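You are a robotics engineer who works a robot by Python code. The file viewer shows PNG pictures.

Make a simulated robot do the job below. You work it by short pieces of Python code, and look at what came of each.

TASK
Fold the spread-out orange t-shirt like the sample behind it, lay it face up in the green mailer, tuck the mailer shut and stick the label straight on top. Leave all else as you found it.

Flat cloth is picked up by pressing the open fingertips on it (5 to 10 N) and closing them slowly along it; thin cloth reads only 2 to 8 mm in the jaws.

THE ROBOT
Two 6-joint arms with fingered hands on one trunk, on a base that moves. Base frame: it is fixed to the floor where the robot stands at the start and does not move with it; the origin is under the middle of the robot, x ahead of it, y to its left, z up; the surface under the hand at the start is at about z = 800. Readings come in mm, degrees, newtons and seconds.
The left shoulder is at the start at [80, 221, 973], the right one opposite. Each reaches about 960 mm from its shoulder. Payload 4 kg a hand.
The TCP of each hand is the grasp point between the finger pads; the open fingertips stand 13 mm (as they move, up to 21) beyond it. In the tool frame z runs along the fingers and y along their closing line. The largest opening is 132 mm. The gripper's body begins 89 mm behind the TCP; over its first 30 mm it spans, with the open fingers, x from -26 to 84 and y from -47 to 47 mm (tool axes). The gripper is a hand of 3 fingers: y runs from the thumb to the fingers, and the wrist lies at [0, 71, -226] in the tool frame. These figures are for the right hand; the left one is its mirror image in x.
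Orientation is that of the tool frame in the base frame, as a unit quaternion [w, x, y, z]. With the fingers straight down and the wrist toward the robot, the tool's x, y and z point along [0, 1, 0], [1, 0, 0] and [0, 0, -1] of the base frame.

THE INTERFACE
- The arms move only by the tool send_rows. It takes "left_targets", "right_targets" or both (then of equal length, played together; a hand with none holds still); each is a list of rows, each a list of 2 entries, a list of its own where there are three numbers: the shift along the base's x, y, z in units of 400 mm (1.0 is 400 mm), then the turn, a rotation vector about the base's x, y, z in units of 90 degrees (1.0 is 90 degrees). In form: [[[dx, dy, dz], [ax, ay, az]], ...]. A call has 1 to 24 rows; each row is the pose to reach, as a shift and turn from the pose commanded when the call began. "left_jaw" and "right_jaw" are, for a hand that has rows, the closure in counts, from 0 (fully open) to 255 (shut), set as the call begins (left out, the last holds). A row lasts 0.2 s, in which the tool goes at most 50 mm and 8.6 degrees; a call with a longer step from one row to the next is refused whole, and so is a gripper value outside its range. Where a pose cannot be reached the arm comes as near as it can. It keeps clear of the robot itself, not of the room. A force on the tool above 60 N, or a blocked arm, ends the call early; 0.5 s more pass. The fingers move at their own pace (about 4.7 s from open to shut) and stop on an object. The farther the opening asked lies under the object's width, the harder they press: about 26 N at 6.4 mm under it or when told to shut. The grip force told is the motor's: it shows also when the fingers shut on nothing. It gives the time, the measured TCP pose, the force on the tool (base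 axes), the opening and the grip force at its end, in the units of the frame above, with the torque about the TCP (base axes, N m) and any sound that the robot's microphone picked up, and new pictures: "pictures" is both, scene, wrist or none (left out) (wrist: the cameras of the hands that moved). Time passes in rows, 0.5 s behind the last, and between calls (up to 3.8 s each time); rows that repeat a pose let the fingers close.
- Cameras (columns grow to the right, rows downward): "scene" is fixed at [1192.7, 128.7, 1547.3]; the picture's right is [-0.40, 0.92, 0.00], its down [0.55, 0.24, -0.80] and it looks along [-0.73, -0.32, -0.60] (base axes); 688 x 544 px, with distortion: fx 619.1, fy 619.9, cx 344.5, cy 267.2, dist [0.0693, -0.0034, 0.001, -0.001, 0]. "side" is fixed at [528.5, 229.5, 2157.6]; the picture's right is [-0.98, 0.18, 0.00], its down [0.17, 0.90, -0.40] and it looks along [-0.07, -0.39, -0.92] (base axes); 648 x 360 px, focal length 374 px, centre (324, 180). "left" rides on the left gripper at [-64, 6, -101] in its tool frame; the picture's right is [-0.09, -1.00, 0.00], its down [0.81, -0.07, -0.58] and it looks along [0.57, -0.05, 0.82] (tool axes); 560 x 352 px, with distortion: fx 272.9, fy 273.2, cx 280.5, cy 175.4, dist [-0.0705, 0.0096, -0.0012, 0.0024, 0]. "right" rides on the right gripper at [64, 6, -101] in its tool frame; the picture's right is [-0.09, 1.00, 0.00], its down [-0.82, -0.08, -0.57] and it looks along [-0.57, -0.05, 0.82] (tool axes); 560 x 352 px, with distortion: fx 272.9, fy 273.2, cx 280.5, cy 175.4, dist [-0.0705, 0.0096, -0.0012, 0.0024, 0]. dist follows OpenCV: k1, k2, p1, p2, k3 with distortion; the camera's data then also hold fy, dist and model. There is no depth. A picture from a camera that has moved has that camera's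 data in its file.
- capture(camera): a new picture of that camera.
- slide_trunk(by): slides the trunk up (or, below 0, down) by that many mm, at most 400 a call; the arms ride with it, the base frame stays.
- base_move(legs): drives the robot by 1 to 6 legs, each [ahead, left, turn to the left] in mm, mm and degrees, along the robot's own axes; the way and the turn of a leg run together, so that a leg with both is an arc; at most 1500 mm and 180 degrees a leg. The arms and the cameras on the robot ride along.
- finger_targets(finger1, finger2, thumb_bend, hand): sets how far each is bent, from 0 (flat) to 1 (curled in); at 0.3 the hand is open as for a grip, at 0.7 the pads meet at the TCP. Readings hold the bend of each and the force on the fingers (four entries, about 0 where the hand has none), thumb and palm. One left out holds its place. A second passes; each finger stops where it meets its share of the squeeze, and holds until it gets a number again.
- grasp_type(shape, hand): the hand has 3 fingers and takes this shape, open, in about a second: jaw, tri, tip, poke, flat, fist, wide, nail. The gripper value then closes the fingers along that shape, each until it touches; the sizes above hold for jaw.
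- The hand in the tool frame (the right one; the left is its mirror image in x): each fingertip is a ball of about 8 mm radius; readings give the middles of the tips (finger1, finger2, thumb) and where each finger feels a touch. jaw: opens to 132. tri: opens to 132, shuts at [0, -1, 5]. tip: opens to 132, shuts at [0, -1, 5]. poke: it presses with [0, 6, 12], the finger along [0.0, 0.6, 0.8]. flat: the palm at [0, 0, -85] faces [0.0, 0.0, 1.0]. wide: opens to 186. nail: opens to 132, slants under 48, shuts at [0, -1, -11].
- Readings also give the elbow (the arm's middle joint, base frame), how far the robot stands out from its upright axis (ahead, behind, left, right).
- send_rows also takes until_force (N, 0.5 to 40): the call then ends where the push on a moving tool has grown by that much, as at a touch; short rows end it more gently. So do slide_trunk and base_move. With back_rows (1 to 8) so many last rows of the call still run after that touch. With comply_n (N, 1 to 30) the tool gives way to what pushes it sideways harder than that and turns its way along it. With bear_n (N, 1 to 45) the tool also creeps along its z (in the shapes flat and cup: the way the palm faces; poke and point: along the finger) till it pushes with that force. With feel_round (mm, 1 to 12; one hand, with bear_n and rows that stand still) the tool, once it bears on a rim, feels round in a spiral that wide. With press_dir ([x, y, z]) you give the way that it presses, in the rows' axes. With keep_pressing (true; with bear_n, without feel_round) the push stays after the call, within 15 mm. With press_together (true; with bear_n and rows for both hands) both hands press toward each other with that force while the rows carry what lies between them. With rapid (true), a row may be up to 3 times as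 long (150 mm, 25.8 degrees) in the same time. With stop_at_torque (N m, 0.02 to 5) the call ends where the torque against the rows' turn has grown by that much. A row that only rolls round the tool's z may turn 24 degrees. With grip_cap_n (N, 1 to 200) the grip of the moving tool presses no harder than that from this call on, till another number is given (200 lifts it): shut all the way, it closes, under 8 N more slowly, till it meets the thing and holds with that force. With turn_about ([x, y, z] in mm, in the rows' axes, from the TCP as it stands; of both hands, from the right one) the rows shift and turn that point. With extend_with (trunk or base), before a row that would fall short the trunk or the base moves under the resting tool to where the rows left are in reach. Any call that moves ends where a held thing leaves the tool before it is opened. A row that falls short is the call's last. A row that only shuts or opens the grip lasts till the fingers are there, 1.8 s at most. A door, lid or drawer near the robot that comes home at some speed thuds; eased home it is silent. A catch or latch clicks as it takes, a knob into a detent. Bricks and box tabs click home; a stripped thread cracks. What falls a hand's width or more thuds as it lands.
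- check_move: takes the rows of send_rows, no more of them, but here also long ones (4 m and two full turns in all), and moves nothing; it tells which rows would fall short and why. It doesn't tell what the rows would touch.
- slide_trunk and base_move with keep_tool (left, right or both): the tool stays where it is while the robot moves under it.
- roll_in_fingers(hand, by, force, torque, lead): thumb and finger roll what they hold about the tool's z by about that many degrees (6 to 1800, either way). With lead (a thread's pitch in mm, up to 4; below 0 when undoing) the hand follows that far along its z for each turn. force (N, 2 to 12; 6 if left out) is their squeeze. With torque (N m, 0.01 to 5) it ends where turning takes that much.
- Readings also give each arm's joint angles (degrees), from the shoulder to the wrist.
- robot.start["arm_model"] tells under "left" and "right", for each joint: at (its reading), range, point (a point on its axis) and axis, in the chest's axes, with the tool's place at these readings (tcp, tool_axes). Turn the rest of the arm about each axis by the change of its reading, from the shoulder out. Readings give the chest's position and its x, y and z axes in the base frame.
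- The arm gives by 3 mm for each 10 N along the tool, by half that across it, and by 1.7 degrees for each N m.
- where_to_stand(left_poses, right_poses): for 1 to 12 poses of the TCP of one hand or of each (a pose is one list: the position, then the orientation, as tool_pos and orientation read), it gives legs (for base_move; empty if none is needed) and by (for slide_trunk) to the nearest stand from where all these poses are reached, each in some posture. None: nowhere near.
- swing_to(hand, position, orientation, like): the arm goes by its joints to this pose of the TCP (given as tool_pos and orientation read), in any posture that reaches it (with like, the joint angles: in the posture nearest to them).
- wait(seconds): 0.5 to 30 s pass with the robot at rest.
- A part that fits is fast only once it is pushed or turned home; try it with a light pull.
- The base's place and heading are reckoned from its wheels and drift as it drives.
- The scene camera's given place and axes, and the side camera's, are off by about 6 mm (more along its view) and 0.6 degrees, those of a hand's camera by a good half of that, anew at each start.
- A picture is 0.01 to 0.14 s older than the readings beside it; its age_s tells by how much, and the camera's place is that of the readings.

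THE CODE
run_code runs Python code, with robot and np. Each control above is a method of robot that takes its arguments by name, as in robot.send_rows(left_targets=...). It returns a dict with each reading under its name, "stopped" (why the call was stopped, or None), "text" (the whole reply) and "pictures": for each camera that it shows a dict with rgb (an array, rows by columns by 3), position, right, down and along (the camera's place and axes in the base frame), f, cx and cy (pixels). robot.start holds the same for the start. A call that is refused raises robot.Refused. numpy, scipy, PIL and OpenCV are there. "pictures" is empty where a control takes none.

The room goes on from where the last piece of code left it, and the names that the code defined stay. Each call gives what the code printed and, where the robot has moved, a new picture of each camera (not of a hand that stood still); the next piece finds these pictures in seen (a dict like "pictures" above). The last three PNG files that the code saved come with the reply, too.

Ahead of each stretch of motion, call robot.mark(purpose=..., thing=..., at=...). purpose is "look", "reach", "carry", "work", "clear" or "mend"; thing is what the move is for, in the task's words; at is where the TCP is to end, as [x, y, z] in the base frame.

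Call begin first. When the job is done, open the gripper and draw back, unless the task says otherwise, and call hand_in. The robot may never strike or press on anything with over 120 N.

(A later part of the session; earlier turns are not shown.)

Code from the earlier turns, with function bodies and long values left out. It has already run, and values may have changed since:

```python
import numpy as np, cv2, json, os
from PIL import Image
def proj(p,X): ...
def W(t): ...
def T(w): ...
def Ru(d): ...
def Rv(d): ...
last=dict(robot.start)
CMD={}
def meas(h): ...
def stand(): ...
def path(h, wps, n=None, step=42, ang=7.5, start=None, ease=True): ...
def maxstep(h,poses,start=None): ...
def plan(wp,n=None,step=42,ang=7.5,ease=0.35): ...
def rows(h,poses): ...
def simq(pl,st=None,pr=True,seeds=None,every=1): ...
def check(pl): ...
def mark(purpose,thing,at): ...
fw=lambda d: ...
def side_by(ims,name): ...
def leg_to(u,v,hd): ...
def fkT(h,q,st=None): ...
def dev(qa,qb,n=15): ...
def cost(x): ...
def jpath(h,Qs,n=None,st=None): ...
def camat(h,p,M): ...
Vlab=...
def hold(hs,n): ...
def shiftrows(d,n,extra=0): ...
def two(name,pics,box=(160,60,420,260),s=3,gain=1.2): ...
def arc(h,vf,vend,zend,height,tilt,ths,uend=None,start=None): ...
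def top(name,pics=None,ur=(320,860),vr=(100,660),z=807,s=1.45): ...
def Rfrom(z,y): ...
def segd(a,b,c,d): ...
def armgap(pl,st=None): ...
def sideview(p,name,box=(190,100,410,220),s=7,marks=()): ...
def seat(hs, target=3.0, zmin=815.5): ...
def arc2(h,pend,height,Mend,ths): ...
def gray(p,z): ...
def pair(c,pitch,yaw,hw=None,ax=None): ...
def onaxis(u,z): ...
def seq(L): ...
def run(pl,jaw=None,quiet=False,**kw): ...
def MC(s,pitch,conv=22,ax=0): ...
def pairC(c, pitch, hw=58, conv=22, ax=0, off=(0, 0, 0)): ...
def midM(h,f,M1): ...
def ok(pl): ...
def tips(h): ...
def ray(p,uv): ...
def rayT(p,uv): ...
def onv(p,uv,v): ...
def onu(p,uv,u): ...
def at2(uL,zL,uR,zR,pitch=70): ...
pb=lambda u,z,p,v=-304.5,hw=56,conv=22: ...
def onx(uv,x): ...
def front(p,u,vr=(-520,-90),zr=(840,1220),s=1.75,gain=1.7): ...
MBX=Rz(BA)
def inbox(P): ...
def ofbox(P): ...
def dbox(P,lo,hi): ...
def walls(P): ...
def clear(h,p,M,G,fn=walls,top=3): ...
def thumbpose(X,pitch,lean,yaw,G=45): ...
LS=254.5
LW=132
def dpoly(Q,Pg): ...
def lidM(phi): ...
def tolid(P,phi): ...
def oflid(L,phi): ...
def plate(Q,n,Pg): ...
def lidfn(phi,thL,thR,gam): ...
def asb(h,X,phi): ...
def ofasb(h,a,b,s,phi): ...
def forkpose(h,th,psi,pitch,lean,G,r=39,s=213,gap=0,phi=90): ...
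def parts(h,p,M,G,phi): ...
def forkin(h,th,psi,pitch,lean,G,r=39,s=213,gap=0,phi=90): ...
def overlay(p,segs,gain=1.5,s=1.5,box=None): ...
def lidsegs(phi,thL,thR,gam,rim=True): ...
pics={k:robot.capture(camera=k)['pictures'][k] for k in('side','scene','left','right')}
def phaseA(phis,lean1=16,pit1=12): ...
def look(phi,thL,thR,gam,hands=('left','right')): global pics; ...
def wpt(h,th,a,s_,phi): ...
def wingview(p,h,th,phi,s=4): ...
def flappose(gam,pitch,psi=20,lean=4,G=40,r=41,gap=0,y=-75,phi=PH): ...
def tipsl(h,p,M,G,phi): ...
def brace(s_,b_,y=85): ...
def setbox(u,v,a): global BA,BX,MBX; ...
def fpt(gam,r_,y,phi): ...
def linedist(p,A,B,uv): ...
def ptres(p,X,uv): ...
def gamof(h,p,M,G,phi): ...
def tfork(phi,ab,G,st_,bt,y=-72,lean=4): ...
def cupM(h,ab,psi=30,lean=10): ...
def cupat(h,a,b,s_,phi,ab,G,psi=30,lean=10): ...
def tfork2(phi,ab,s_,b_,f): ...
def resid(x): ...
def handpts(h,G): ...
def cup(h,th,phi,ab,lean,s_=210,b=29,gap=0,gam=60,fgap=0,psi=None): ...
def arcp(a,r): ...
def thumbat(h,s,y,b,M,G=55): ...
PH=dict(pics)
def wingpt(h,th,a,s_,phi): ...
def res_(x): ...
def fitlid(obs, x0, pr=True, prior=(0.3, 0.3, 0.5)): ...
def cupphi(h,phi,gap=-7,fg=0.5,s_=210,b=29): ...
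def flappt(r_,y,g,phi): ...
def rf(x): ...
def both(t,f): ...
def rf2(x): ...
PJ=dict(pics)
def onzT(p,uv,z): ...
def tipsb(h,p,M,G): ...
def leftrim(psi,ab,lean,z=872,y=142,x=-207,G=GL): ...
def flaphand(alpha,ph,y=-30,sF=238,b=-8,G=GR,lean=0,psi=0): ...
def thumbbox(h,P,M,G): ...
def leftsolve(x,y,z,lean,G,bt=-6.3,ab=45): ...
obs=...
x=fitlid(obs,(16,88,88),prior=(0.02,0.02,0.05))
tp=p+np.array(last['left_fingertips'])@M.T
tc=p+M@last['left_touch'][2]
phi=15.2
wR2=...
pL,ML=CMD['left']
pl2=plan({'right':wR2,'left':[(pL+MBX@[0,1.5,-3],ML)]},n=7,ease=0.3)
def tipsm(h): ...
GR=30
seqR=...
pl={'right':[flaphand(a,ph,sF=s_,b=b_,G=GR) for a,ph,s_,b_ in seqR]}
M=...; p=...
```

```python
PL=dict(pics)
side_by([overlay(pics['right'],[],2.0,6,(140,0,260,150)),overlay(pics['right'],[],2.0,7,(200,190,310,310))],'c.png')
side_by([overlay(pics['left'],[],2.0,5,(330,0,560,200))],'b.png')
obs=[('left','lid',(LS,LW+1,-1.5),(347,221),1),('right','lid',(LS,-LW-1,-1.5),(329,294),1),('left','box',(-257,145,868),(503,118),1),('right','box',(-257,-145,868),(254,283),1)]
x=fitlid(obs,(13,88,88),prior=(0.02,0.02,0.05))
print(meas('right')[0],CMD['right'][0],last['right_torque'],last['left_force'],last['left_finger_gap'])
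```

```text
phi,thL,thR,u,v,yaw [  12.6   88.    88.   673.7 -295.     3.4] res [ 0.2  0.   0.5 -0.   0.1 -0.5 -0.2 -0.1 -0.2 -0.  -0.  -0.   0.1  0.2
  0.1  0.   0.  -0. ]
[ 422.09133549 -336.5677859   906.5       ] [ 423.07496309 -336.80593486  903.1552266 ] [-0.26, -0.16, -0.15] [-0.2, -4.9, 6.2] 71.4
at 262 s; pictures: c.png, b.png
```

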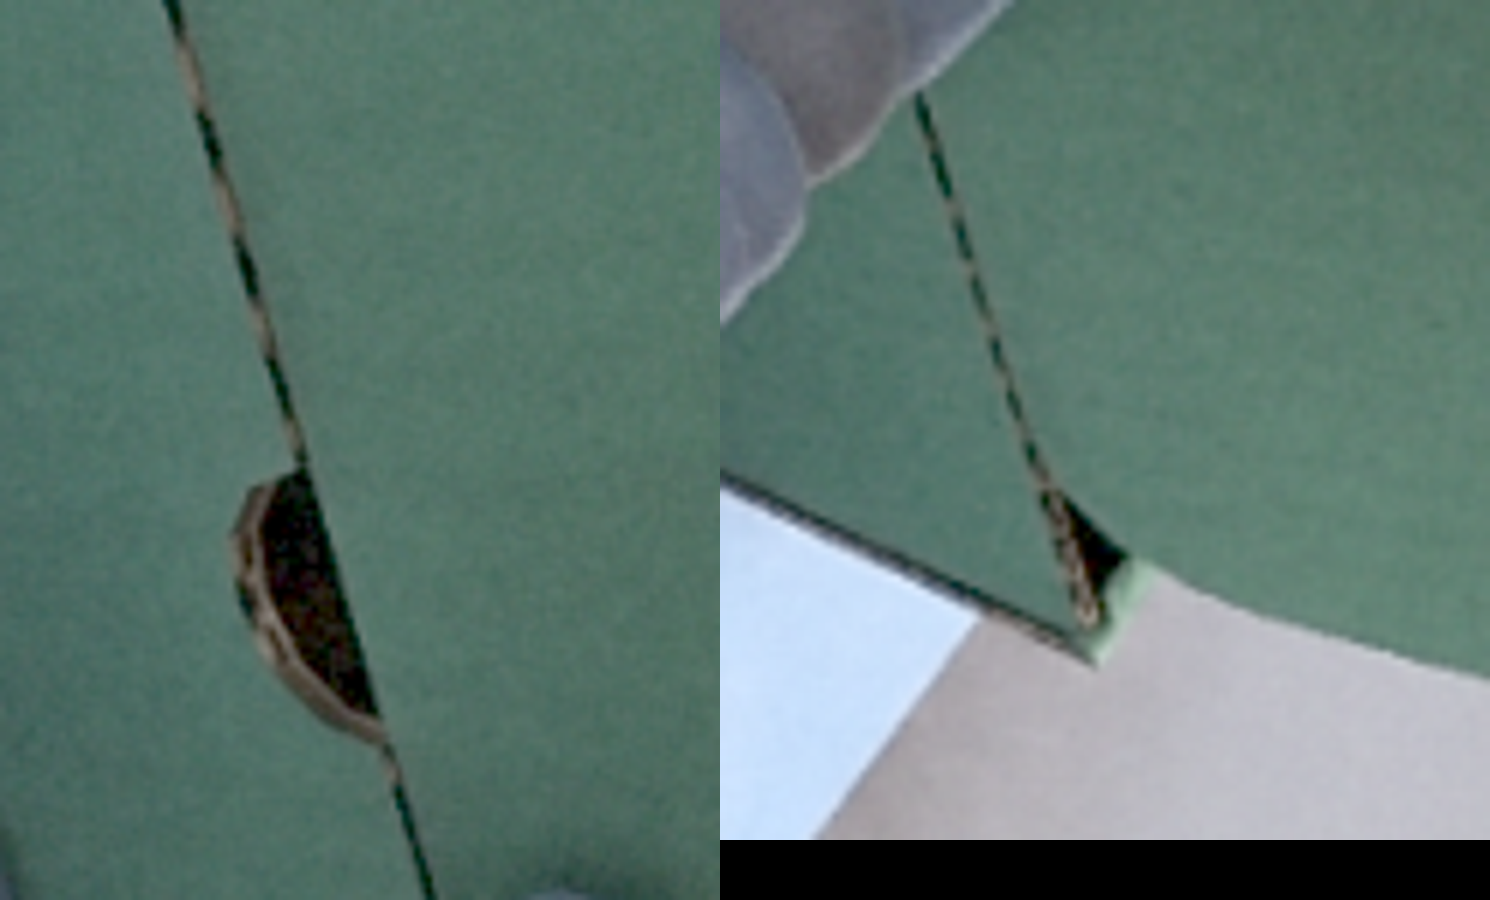

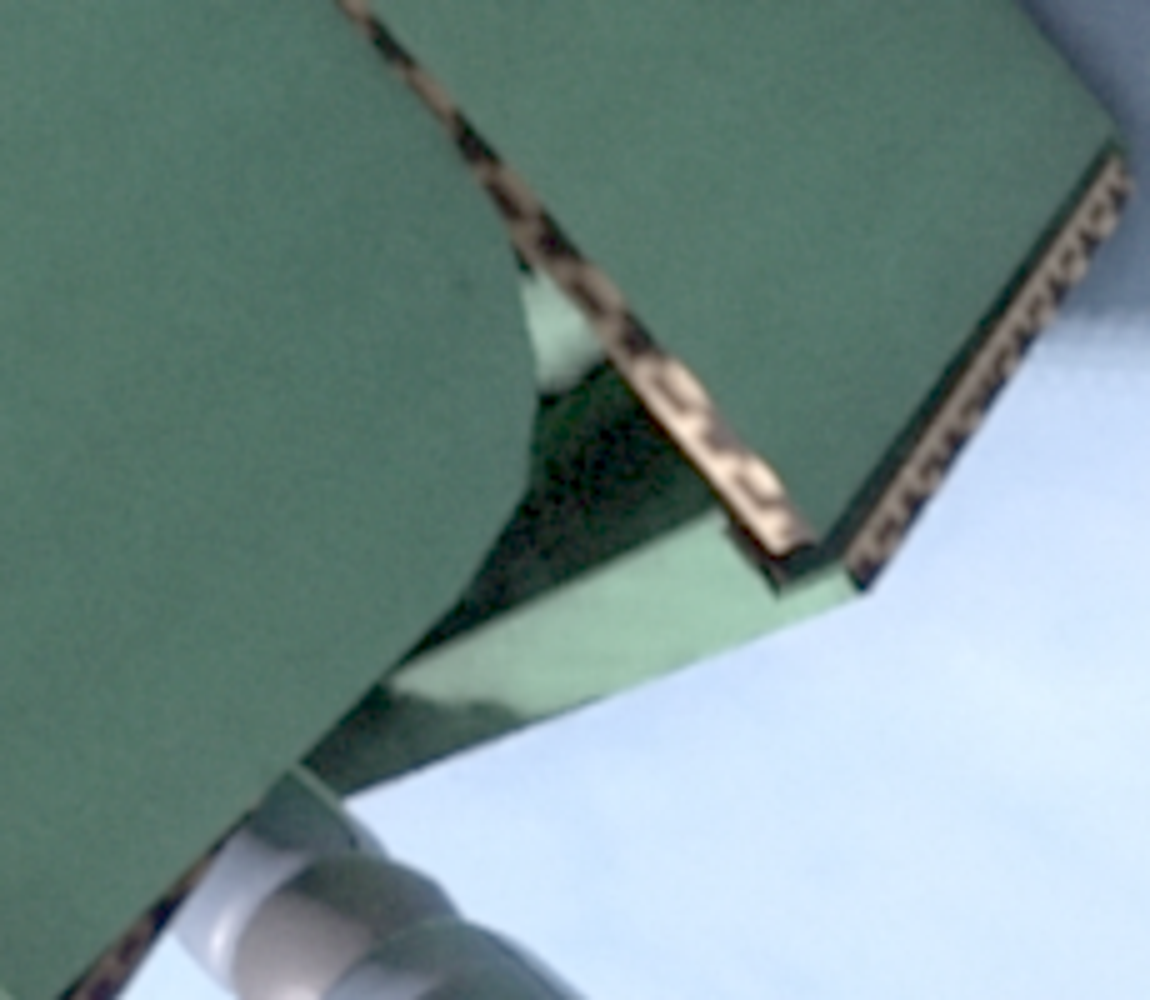

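```python
setbox(673.7,-295,3.4)
p0,M0=CMD['right']; F0=p0+M0@[0,23,5]
def rock(da,dx,dz=0,F=F0,M=M0):
    Mn=MBX@Rv(-da)@MBX.T@M; return F+MBX@[dx,0,dz]-Mn@[0,23,5],Mn
pl={'right':[rock(2,-1,0.5),rock(4.5,-2,0.8),rock(7,-2.6,0.8),rock(9.5,-3,0.5)]}
for p,M in pl['right']: print(inbox(p+M@[0,-25,4]).round(1),inbox(p+M@[0,23,5]).round(1))
armgap(pl)
mark('work','tuck flap of the mailer',pl['right'][-1][0])
r=run(pl)
for h in('left','right'): print(h,inbox(tipsm(h)).round(1).tolist(),last[h+'_finger forces'],last[h+'_touch'])
look(11.3,88,88,105)
side_by([overlay(pics['right'],[],2.0,4,(130,0,350,320)),overlay(pics['left'],[],2.0,4,(330,0,560,230))],'a.png')
```

```text
[-260.7  -26.5  879. ] [-238.2  -27.5  921.4]
[-259.9  -26.5  878.4] [-239.2  -27.5  921.7]
[-258.5  -26.5  877.5] [-239.8  -27.5  921.7]
[-257.   -26.5  876.4] [-240.2  -27.5  921.4]
arm gap [29 29 30 30] {'right': 'err 0 marg 44 low 1043'}
right p [ 422.  -336.8  902.6] y [ 0.33 -0.    0.94] z [ 0.94  0.02 -0.33] F [-3.2  2.3  1. ] gap 29.1 gf 0.8 q [-23 -22  89 -17 -40  32]
stopped: None | clock 263.1 | stand [-3.230e+01 -1.978e+02  2.000e-01  5.945e+02]
left [[-193.9, 65.0, 930.8], [-176.6, 78.6, 941.5], [-203.0, 139.0, 875.8]] [0.0, 0.0, 0.0, 0.0, 18.7, 0.0] [None, None, [-5.4, -50.1, 8.7]]
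right [[-240.5, -15.2, 923.5], [-240.5, -39.4, 923.3], [-257.4, -26.1, 881.6]] [0.8, 0.5, 0.0, 0.1, 2.8, 0.0] [[10.5, 15.8, 7.0], [-12.2, 17.4, 7.0], [5.3, -22.2, 14.7]]
at 263 s; pictures: scene, right, side, c.png, b.png, a.png
```

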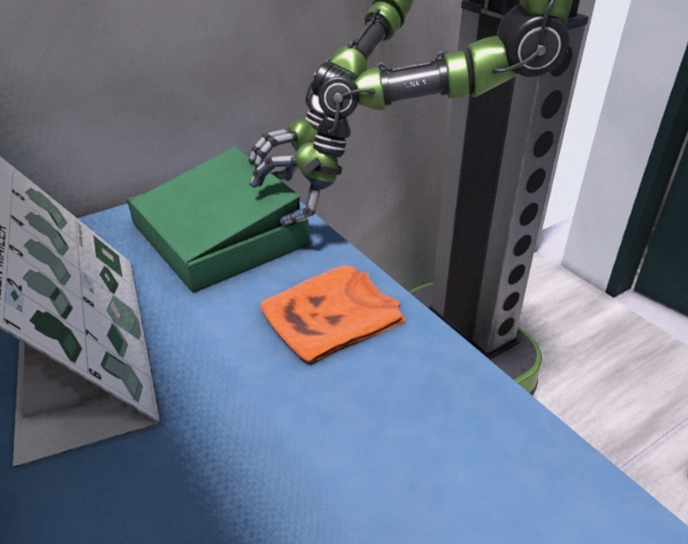

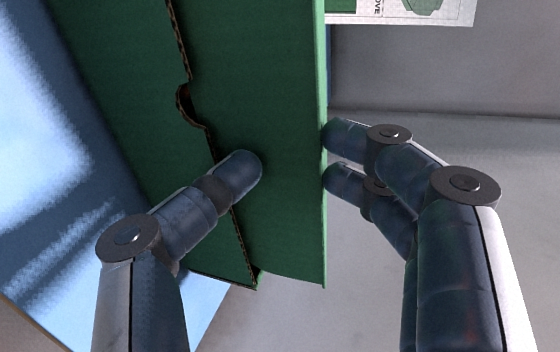

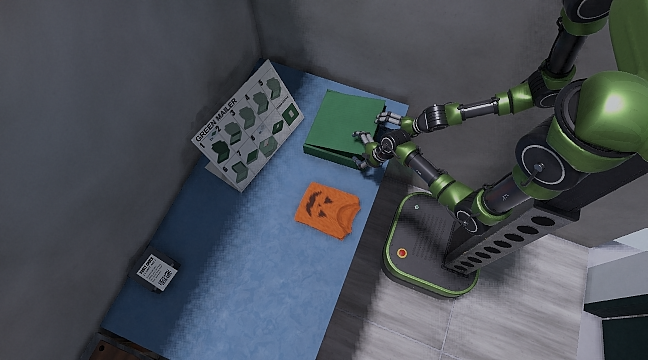

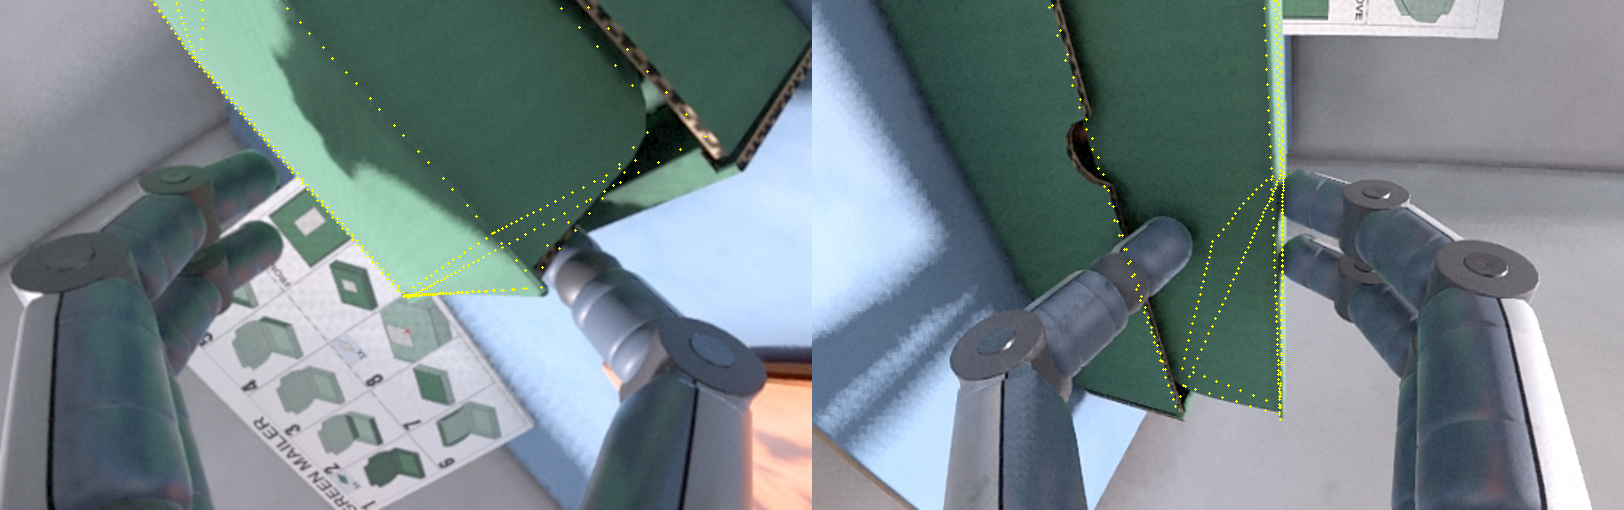

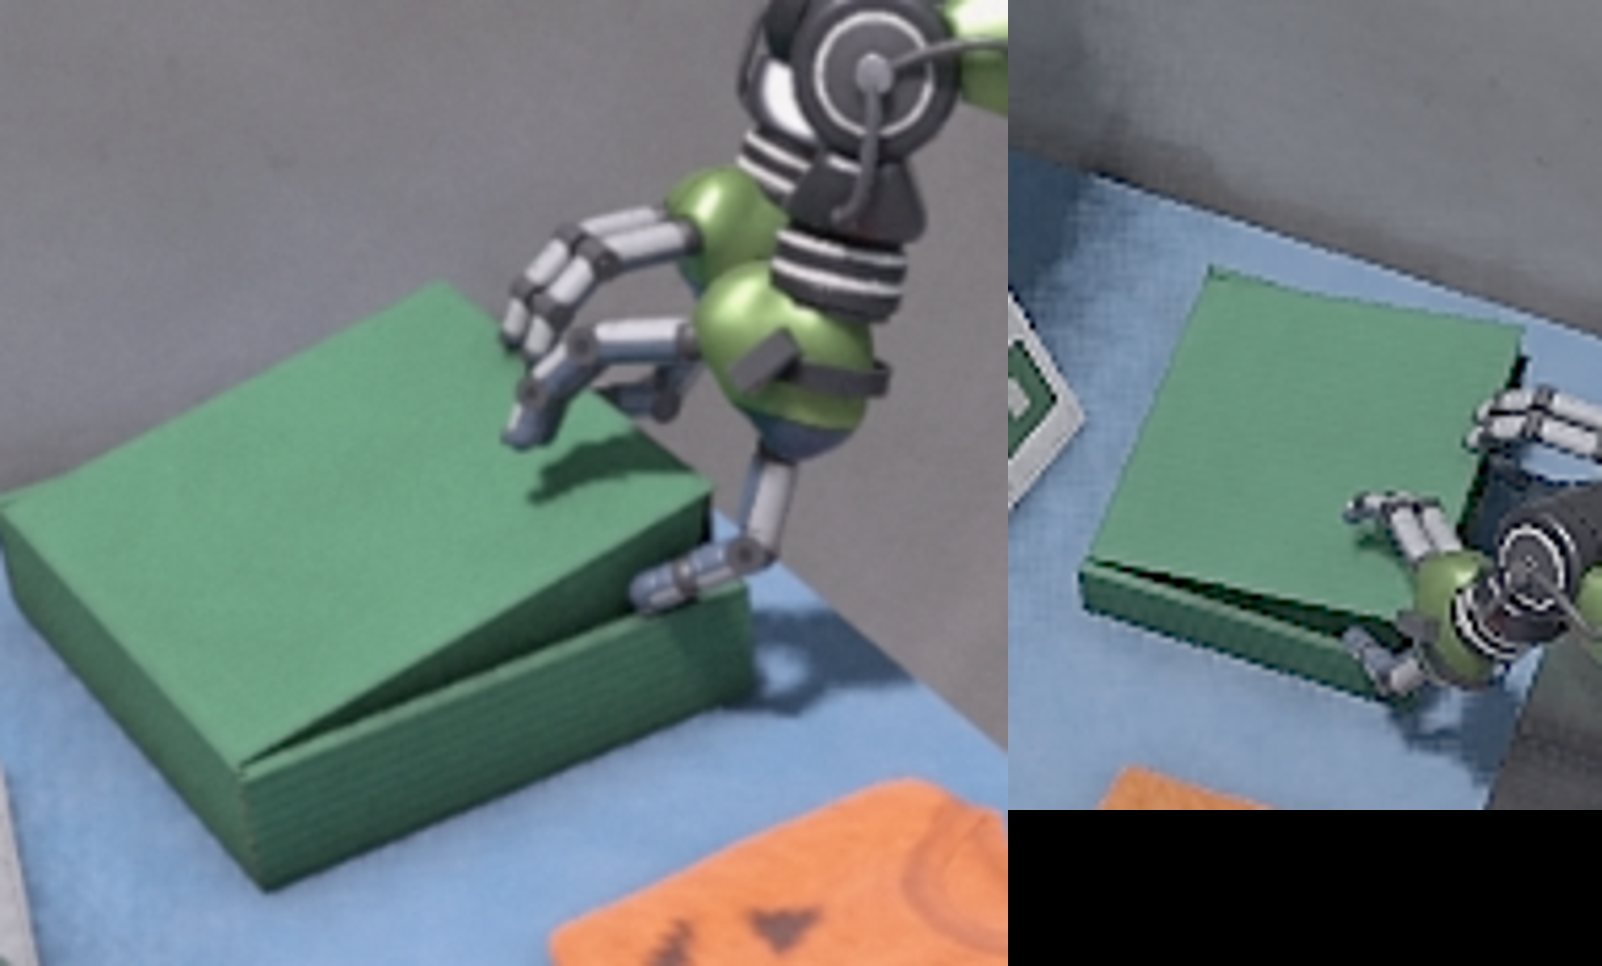

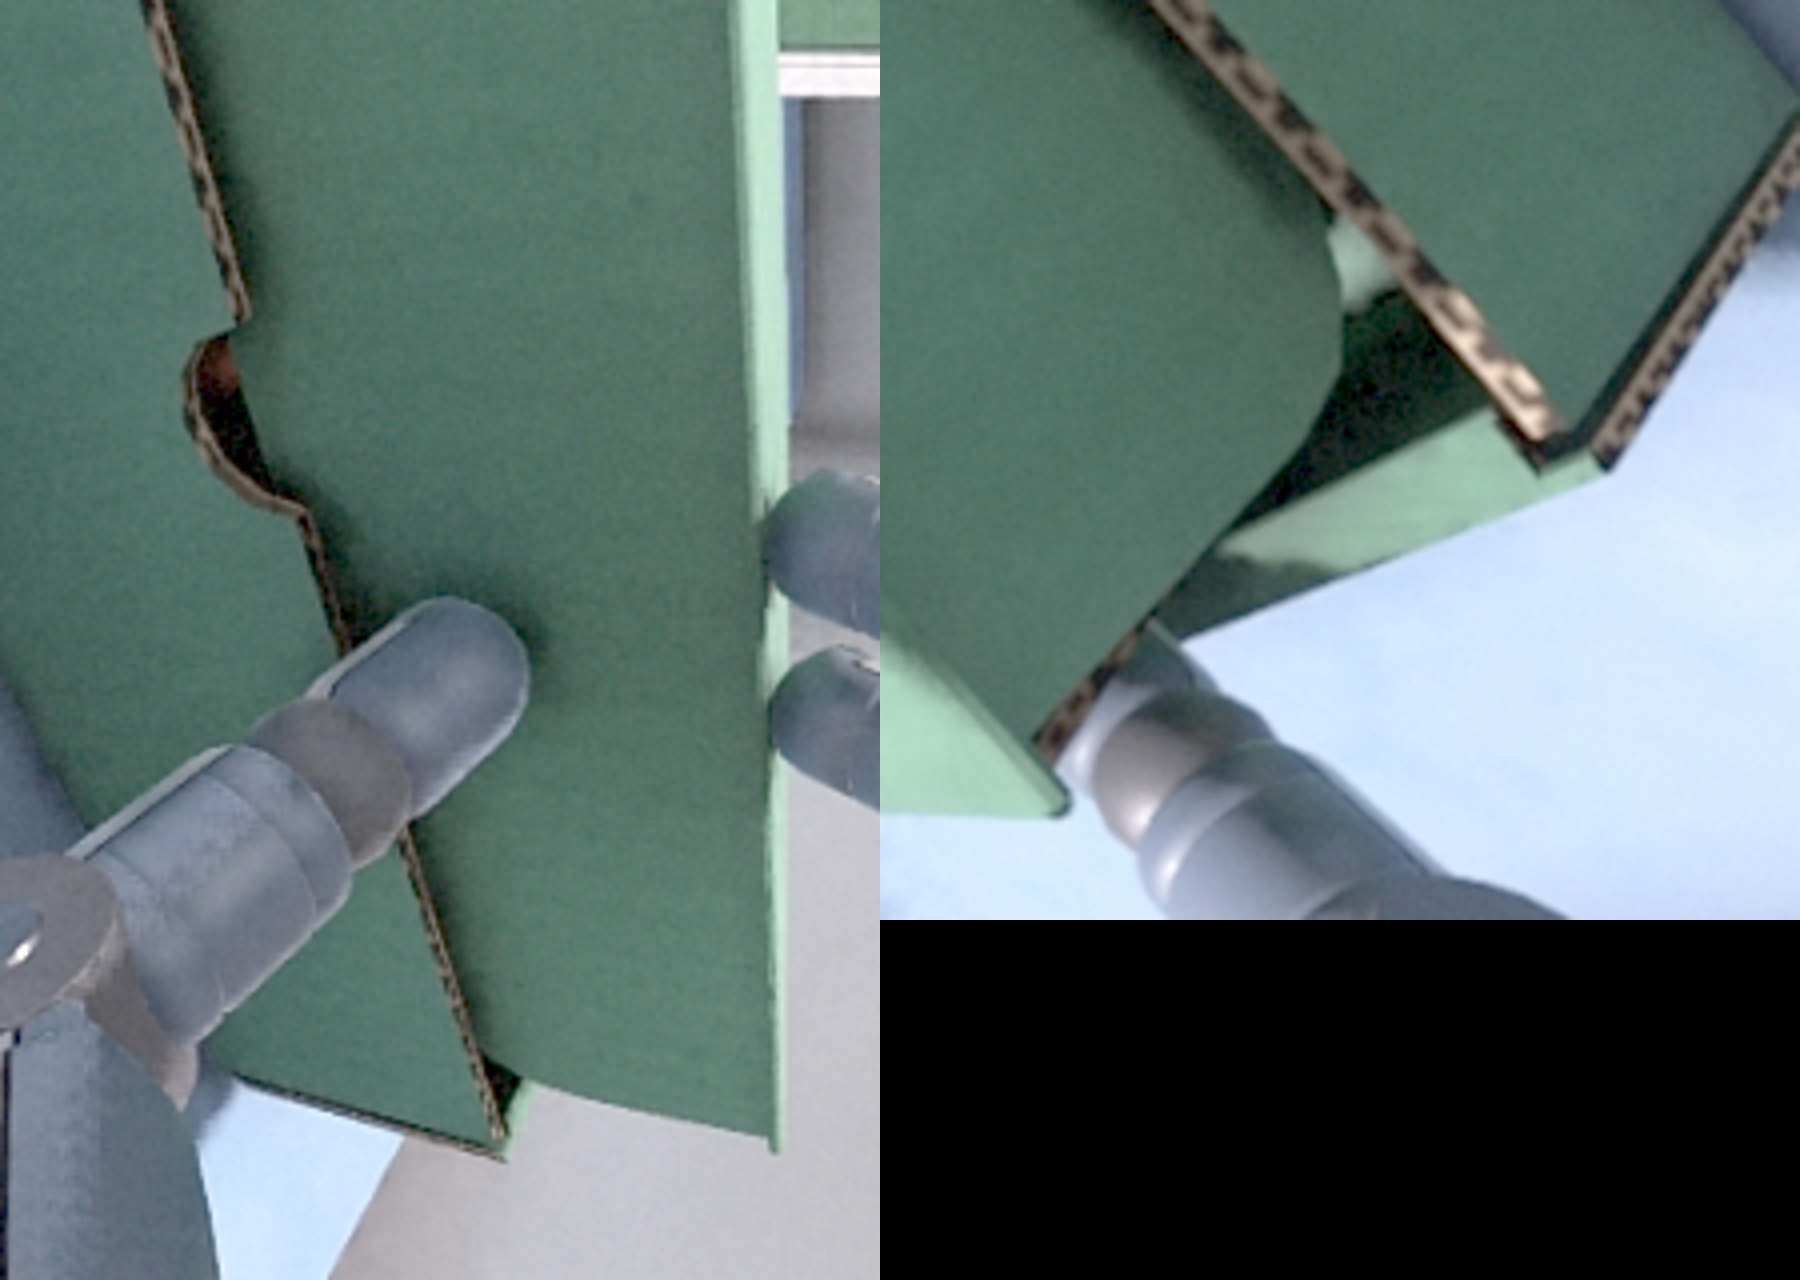

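```python
setbox(674.2,-293.5,3.7)
yF=float(inbox(tipsm('right'))[:2,1].mean()); print(yF,tolid(tipsm('right'),11.3).round(1))
def lidpush(ph,pitch,s_): M=cupM('right',pitch,0,0); return oflid((s_,yF,-7.5),ph)-M@[0,22.5,5],M
print(inbox(CMD['right'][0]),inbox(lidpush(11.3,70.7,247)[0]))
rowsR=[lidpush(*a) for a in((10.4,66,246.5),(9.4,58.5,245.5),(8,51,244.5),(6.2,44,243.5),(4.4,39,243),(3,36,242.5),(2.2,35,242.5))]
pL,ML=CMD['left']
rowsL=[(pL+MBX@np.array(d,float),ML) for d in((0,0,2),(0,1,4),(0,6,11),(-3,20,30),(-8,45,58),(-12,72,82),(-14,88,94))]
pl={'right':rowsR,'left':rowsL}
for p,M in rowsR: print(inbox(p+M@[0,-23,4]).round(1),end=' ')
print([maxstep(h,pl[h]) for h in pl]); armgap(pl)
if ok(pl):
    mark('work','lid of the mailer',lidpush(0,35,242.5)[0])
    r=run(pl)
    print(inbox(tipsm('right')).round(1).tolist(),last['right_finger forces'])
    r=run({'right':[lidpush(ph,35,242.5) for ph in(1.2,0.2,-0.6,-1.4)]},until_force=6)
    print(r['text'][:600])
    print(inbox(tipsm('right')).round(1).tolist(),last['right_finger forces'])
    look(0,88,88,90)
```

```text
-27.506409236893226 [[247.5 -15.4  -7.6]
 [247.5 -39.6  -7.5]
 [255.9 -26.3  36.8]]
[-253.25538423  -27.01072793  901.34890043] [-252.89780317  -27.50640924  903.67035812]
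[-260.5  -27.5  878.2] [-265.6  -27.5  876.7] [-270.5  -27.5  874.2] [-274.7  -27.5  870.4] [-277.7  -27.5  865.8] [-279.2  -27.5  861.7] [-279.9  -27.5  859. ] [np.float64(0.8875739644970421), np.float64(0.7728202542351625)]
arm gap [ 36  36  39  51  81 116 134] {'right': 'err 0 marg 29 low 1057', 'left': 'err 0 marg 36 low 1098'}
!! ['stopped in row 4 (right hand): the held thing left the tool; the commanded pose is now the measured one']
right p [ 417.4 -337.9  894. ] y [0.65 0.04 0.76] z [ 0.76  0.05 -0.65] F [-0.7  1.3  0.7] gap 32.1 gf 0.1 q [-16 -17  96  -2 -69  13]
left p [ 467.3 -185.7  920. ] y [ 0.23 -0.71  0.66] z [ 0.65 -0.39 -0.65] F [ 1.2 -1.3 -0.5] gap 81.9 gf 0.1 q [-31  -6  89 -20 -70 -16]
stopped: stopped in row 4 (right hand): the held thing left the tool; the commanded pose is now the measured one | clock 264.3 | stand [-3.050e+01 -1.962e+02  2.000e-01  5.943e+02]
[[-240.3, -15.6, 908.9], [-239.0, -39.7, 909.0], [-271.7, -27.5, 873.0]] [1.0, 0.9, 0.0, 0.1, 0.1, 0.0]
Traceback (most recent call last):
  File "code155", line 16, in <module>
    r=run({'right':[lidpush(ph,35,242.5) for ph in(1.2,0.2,-0.6,-1.4)]},until_force=6)
  File "code77", line 8, in run
    r=upd(robot.send_rows(**args,**kw))
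          ~~~~~~~~~~~~~~~^^^^^^^^^^^^^
Refused: row 1 steps farther than a row can; nothing moved
at 264 s; pictures: scene, right, left, side
```

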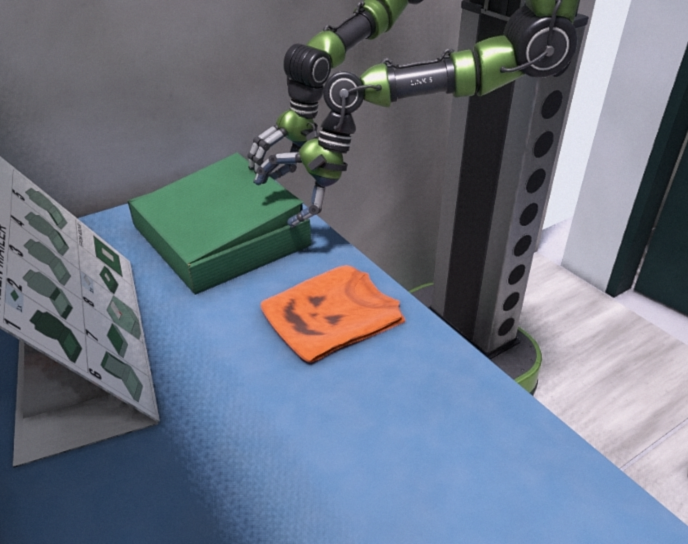

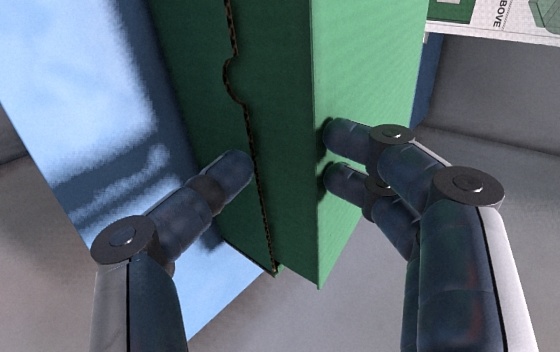

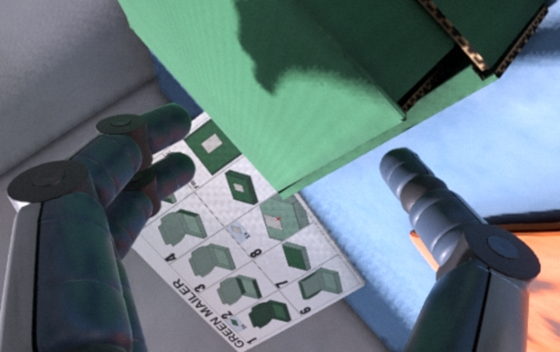

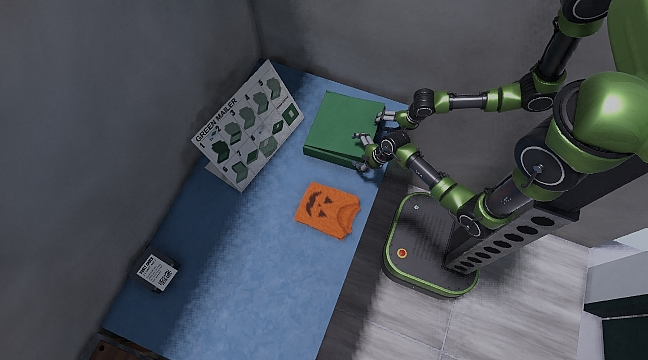

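```python
rowsR=[lidpush(*a) for a in((7,45,243.5),(5.3,40,243),(3.6,36.5,242.5),(2.4,35,242.5))]
pl={'right':rowsR,'left':rowsL[3:]}
pl['left']=plan({'left':[rowsL[-1]]},n=4,ease=0.2)['left']
print([maxstep(h,pl[h]) for h in pl],len(pl['left']))
r=run(pl)
print(inbox(tipsm('right')).round(1).tolist(),last['right_finger forces'])
if not r['stopped']:
    r=run({'right':[lidpush(ph,35,242.5) for ph in(1.2,0.2,-0.6,-1.4)]},until_force=6)
    print(r['text'][:300])
    print(inbox(tipsm('right')).round(1).tolist(),last['right_finger forces'])
look(0,88,88,90)
```

```text
[np.float64(0.5917159763313617), np.float64(0.6338902394902138)] 4
right p [ 412.9 -338.4  877.3] y [0.82 0.05 0.57] z [ 0.57  0.04 -0.82] F [-0.9  1.3  0.9] gap 30.9 gf 0.1 q [-14 -11  91   1 -86  10]
left p [ 450.2 -110.3  997.7] y [ 0.23 -0.71  0.66] z [ 0.66 -0.39 -0.64] F [ 0.9 -1.3 -1.5] gap 75.3 gf 0.0 q [-20 -15 110 -16 -78 -32]
stopped: None | clock 266.6 | stand [-3.100e+01 -1.963e+02  2.000e-01  5.944e+02]
[[-241.8, -15.7, 885.9], [-240.9, -40.6, 885.4], [-281.0, -27.9, 860.0]] [1.2, 0.4, 0.0, 0.0, 0.0, 0.0]
right p [ 412.  -338.3  860.9] y [0.82 0.06 0.57] z [ 0.57  0.04 -0.82] F [-1.4  1.5  2.5] gap 31.8 gf 0.0 q [-14 -10  88   1 -83  10]
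stopped: None | clock 268.1 | stand [-3.080e+01 -1.963e+02  2.000e-01  5.944e+02]
clock: 268.1
left_tool_pos: [323.5, -332.1, 997.5]
left_orientation: [0.371, 0.907, -0.02, 0.2]
left_force: [0.0, -1.8, -1.2]
left_torque: [0.1, -0.12, 0.07]
left_finger_gap: 75.3
left_grasp_force: 0.1
left_shape: jaw
left_bend: [0.47, 0.47, 0.47]
left_finger forces: [0.0, 0.0, 0.1, 0.0, 0.0, 0.0]
l
[[-241.9, -15.7, 870.9], [-241.1, -40.0, 870.6], [-281.9, -27.7, 843.6]] [0.5, 2.2, 0.1, 0.0, 0.0, 0.0]
at 268 s; pictures: scene, right, left, side, c.png, b.png
```

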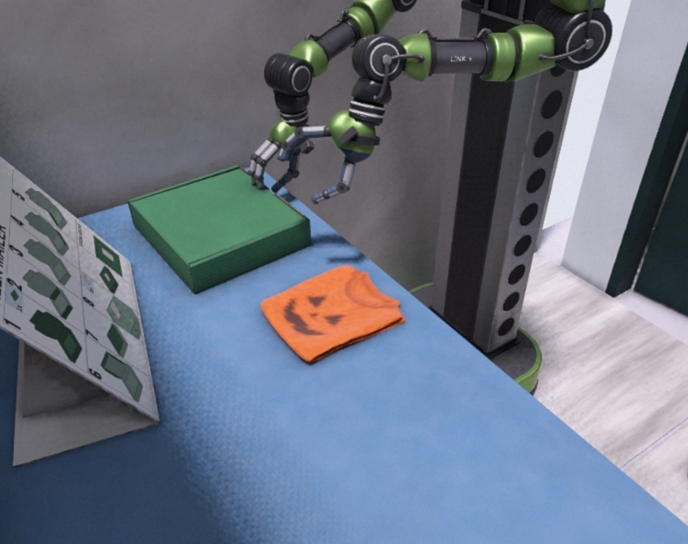

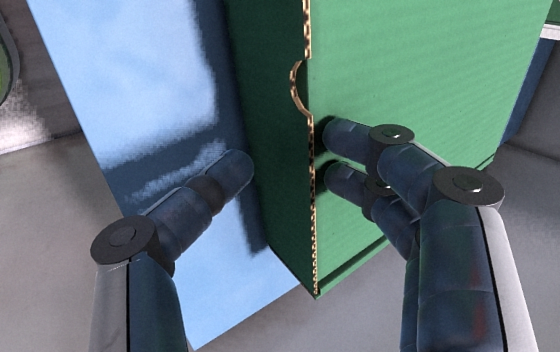

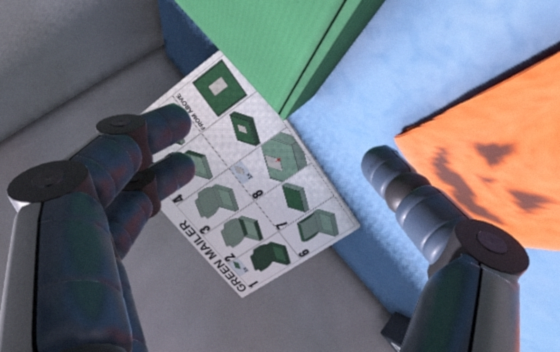

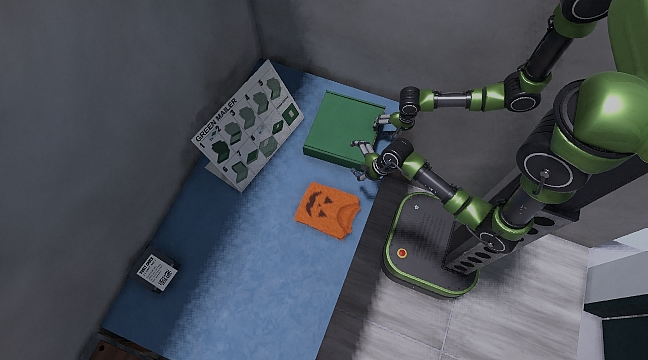

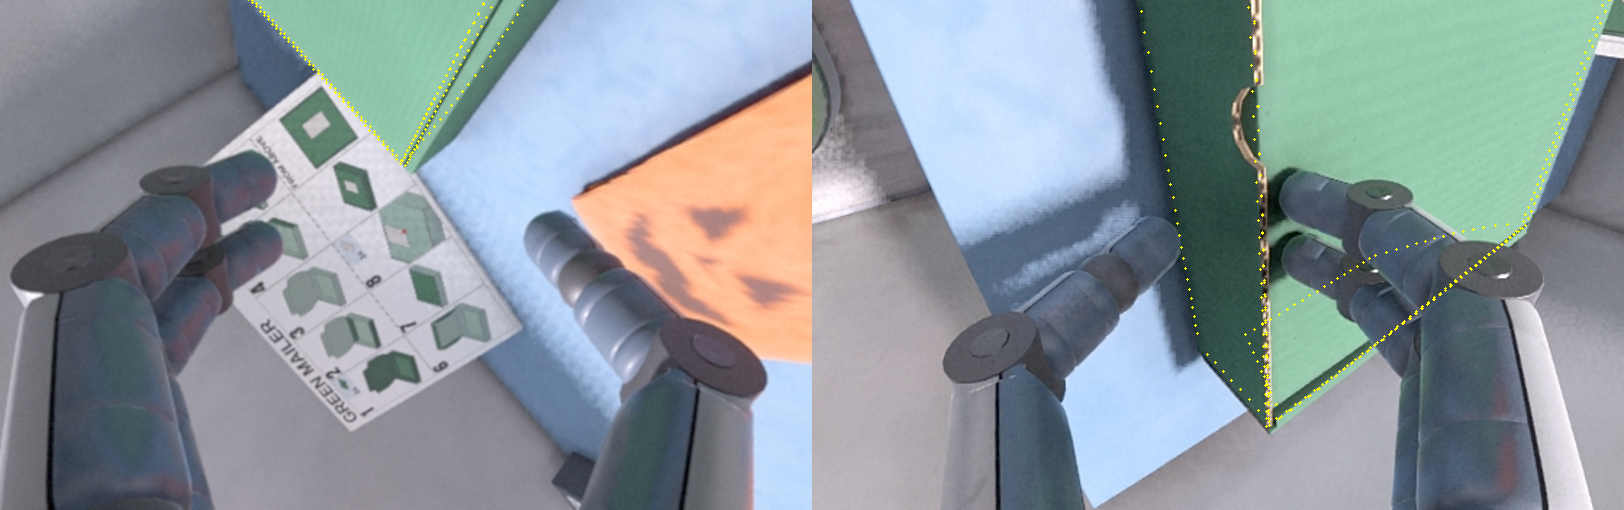

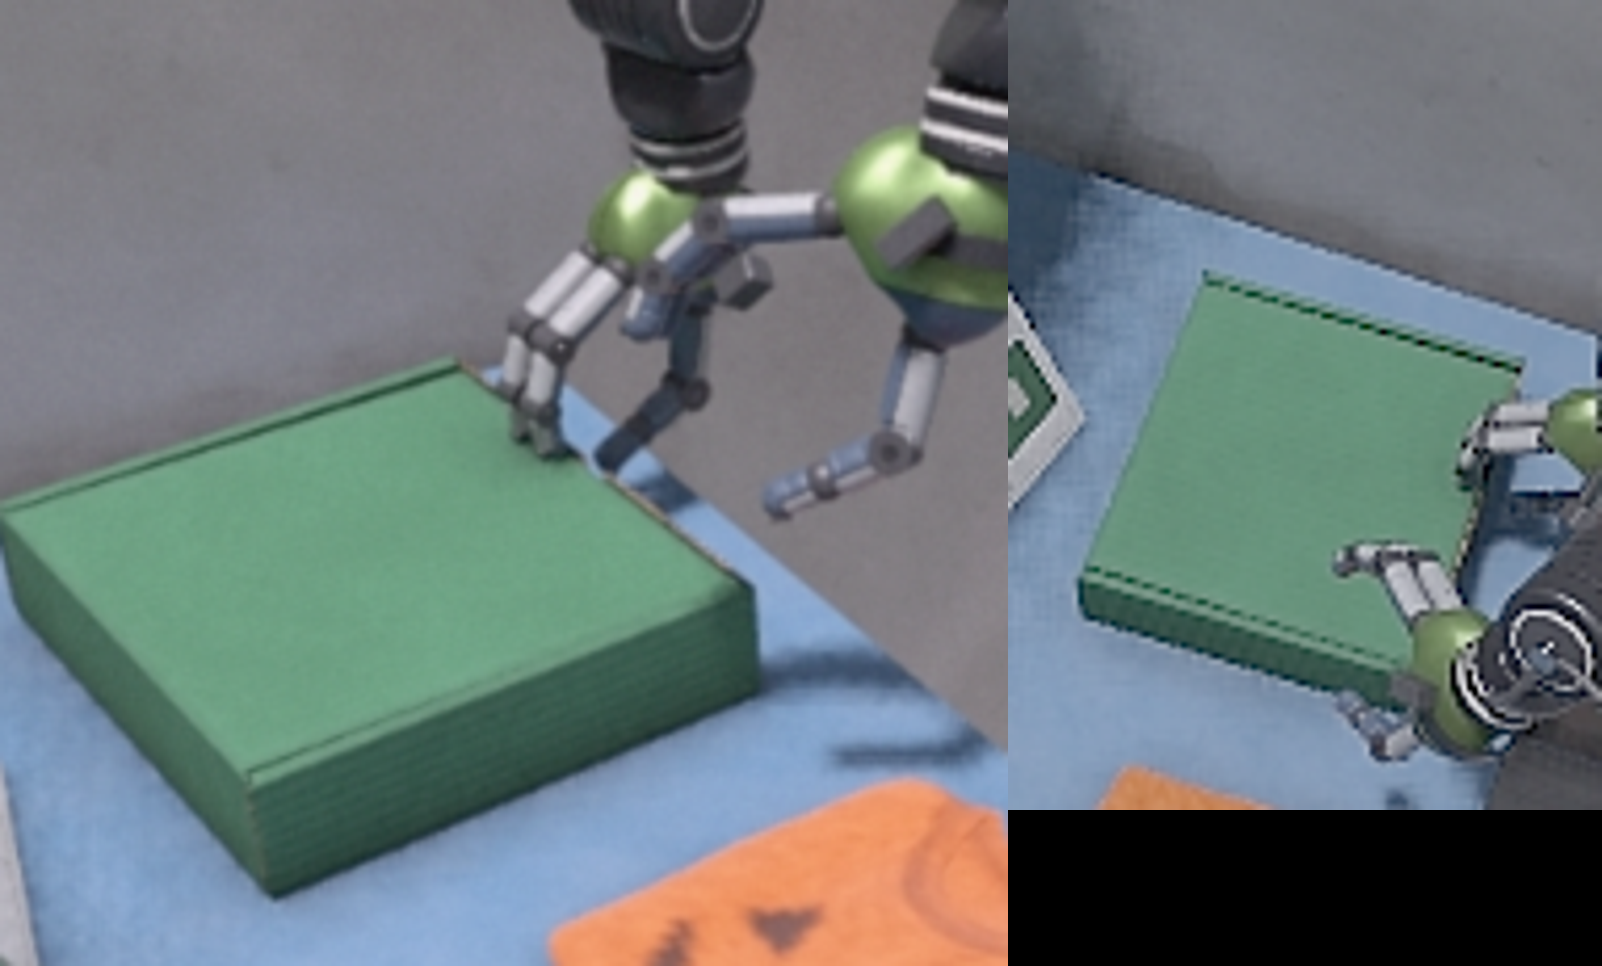

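```python
print([l for l in r['text'].split('\n') if not l.startswith(('left_','right_'))])
side_by([overlay(PJ['right'],[],1.2,6,(390,0,560,150)).rotate(-128,expand=True,resample=Image.BICUBIC).crop((200,200,1150,1150)),overlay(PH['left'] if False else pics['left'],[],1.2,6,(170,40,330,200)).rotate(115,expand=True,resample=Image.BICUBIC).crop((150,150,1100,1100))],'a.png')
print(type(Vlab), Vlab.keys() if isinstance(Vlab,dict) else '')
ims=[]
for k,v in Vlab.items():
    if isinstance(v,dict) and 'rgb' in v:
        uv=proj(v,W(np.array([[930.,475,881]])))[0]; print(k,uv,T(np.array(v['position'])).round())
        if 0<uv[0]<v['rgb'].shape[1] and 0<uv[1]<v['rgb'].shape[0]:
            b=(int(uv[0]-50),int(uv[1]-50),int(uv[0]+50),int(uv[1]+50)); ims.append(overlay(v,[],1.6,7,b))
if ims: side_by(ims,'b.png')
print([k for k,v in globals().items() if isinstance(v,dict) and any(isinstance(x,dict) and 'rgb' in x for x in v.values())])
```

```text
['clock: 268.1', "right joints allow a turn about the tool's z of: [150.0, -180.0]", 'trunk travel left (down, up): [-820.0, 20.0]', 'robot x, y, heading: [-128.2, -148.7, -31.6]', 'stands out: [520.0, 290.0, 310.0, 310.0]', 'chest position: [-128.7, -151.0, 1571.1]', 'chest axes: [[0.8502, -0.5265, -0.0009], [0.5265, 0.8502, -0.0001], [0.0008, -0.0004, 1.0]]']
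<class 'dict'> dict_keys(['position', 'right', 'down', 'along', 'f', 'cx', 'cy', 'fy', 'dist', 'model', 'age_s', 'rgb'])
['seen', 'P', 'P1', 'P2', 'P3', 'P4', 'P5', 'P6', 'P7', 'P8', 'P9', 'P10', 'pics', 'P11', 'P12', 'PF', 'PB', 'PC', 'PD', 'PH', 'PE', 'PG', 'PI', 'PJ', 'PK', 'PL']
at 268 s; pictures: a.png
```

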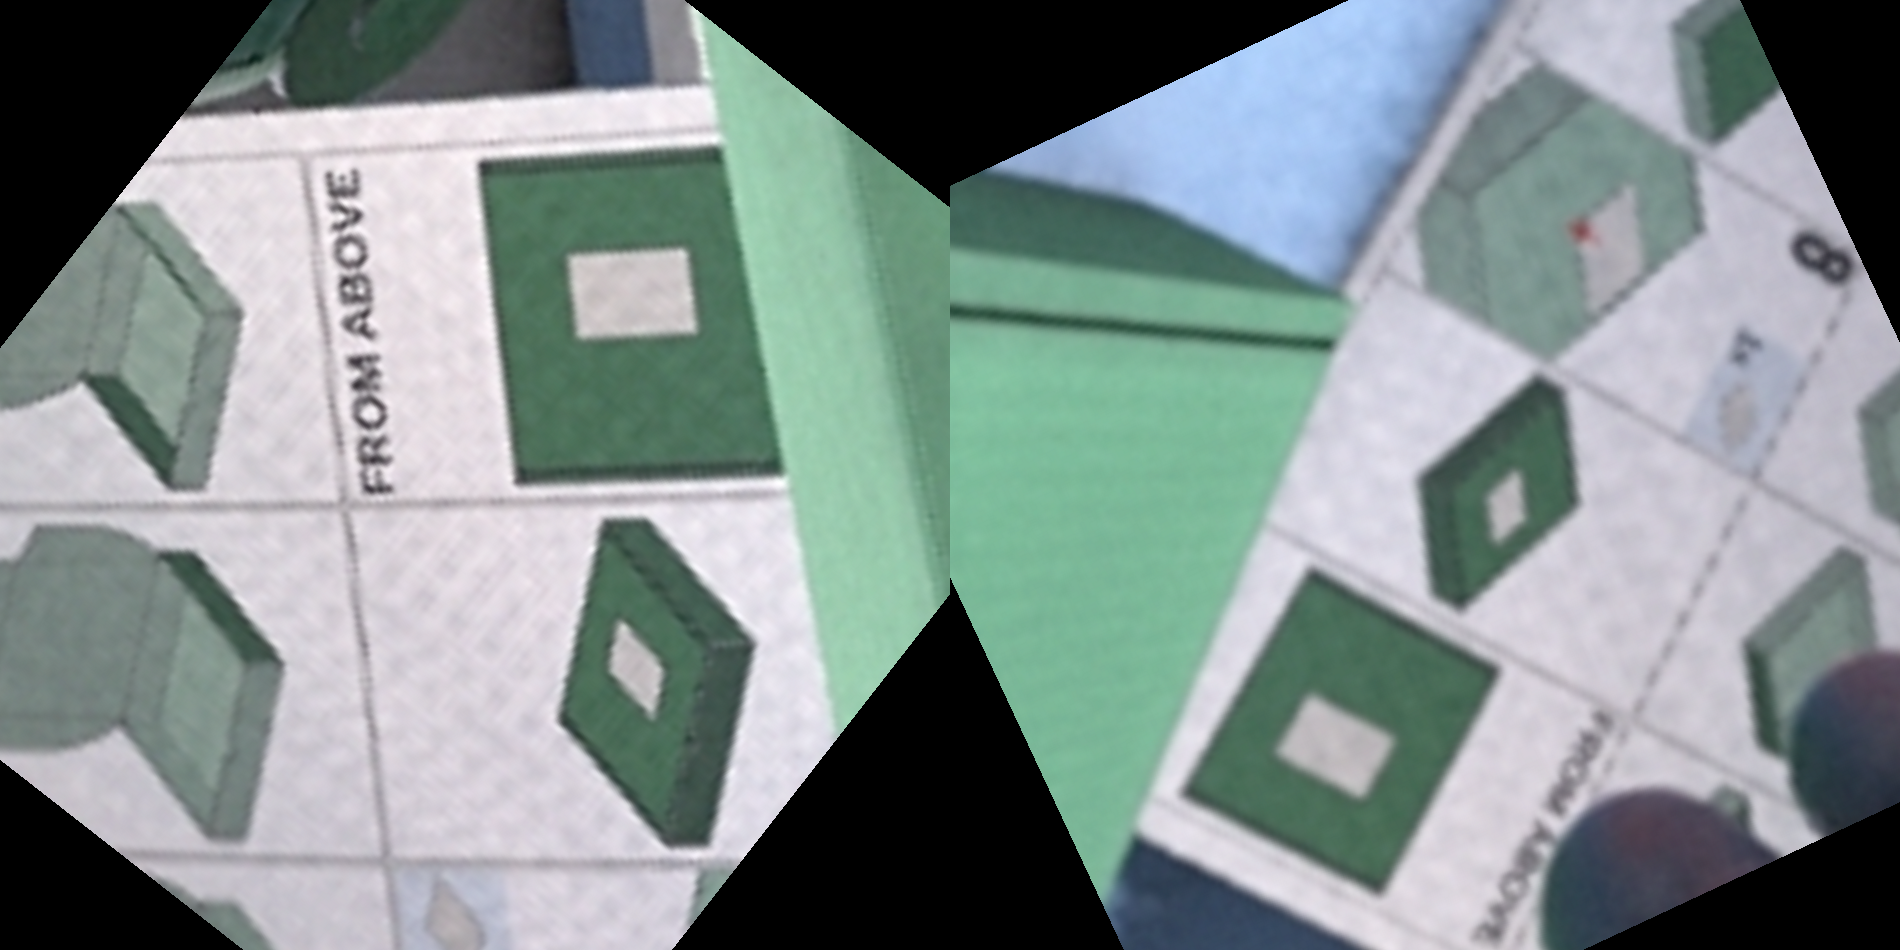

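```python
def undist(p,uv):
    K=np.array([[p['f'],0,p['cx']],[0,p.get('fy',p['f']),p['cy']],[0,0,1]]); return cv2.undistortPoints(np.array(uv,np.float32).reshape(-1,1,2),K,np.array(p['dist'],float),P=K).reshape(-1,2)
# picture turned: dst corners as seen upright on the card
src=np.float32([(1500,668),(1382,897),(1182,795),(1312,568)]); dst=np.float32([(0,0),(290,0),(290,260),(0,260)])
H=cv2.getPerspectiveTransform(src,dst); print(cv2.perspectiveTransform(np.float32([[(1312,692),(1396,738),(1363,802),(1275,752)]]),H).round())
v=Vlab; uv=proj(v,W(np.array([[930.,475,881]])))[0]; print(uv,T(np.array(v['position'])).round(),T(np.array(v['along'])).round(2))
ims=[overlay(v,[],1.6,7,(int(uv[0]-65),int(uv[1]-65),int(uv[0]+65),int(uv[1]+65)))]
uv=proj(pics['side'],W(np.array([[930.,475,881]])))[0]; ims.append(overlay(pics['side'],[],1.6,13,(int(uv[0]-35),int(uv[1]-35),int(uv[0]+35),int(uv[1]+35))))
side_by(ims,'b.png')
ims=[]
for nm in ['P','P1','P2','P3','P4','P5','P6','P7','P8','P9','P10','P11','P12','PF','PB','PC','PD','PH','PE','PG','PI','PJ','PK','PL']:
    for k,v in globals()[nm].items():
        if k in('left','right'):
            uv=proj(v,W(np.array([[900.,475,860]])))[0]
            if 10<uv[0]<550 and 10<uv[1]<342: print(nm,k,uv.round(),T(np.array(v['position'])).round()); ims.append(overlay(v,[],1.8,4,(int(uv[0]-40),int(uv[1]-40),int(uv[0]+40),int(uv[1]+40))))
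if ims: side_by(ims[:6],'c.png')
```

```text
[[[126. 187.]
  [128.  73.]
  [208.  72.]
  [203. 191.]]]
[187.87389205  84.67238566] [ 651.  413. 1065.] [ 0.77 -0.26 -0.59]
P9 left [510. 162.] [697. 755. 916.]
P10 left [472. 279.] [723. 843. 895.]
PF left [221. 121.] [ 176.  487. 1020.]
PF right [286. 119.] [ 185.  222. 1018.]
PC left [211. 312.] [ 459. -249. 1139.]
PH left [411. 317.] [ 617. -205. 1159.]
PJ left [356. 334.] [ 364. -237.  962.]
at 268 s; pictures: b.png, c.png
```

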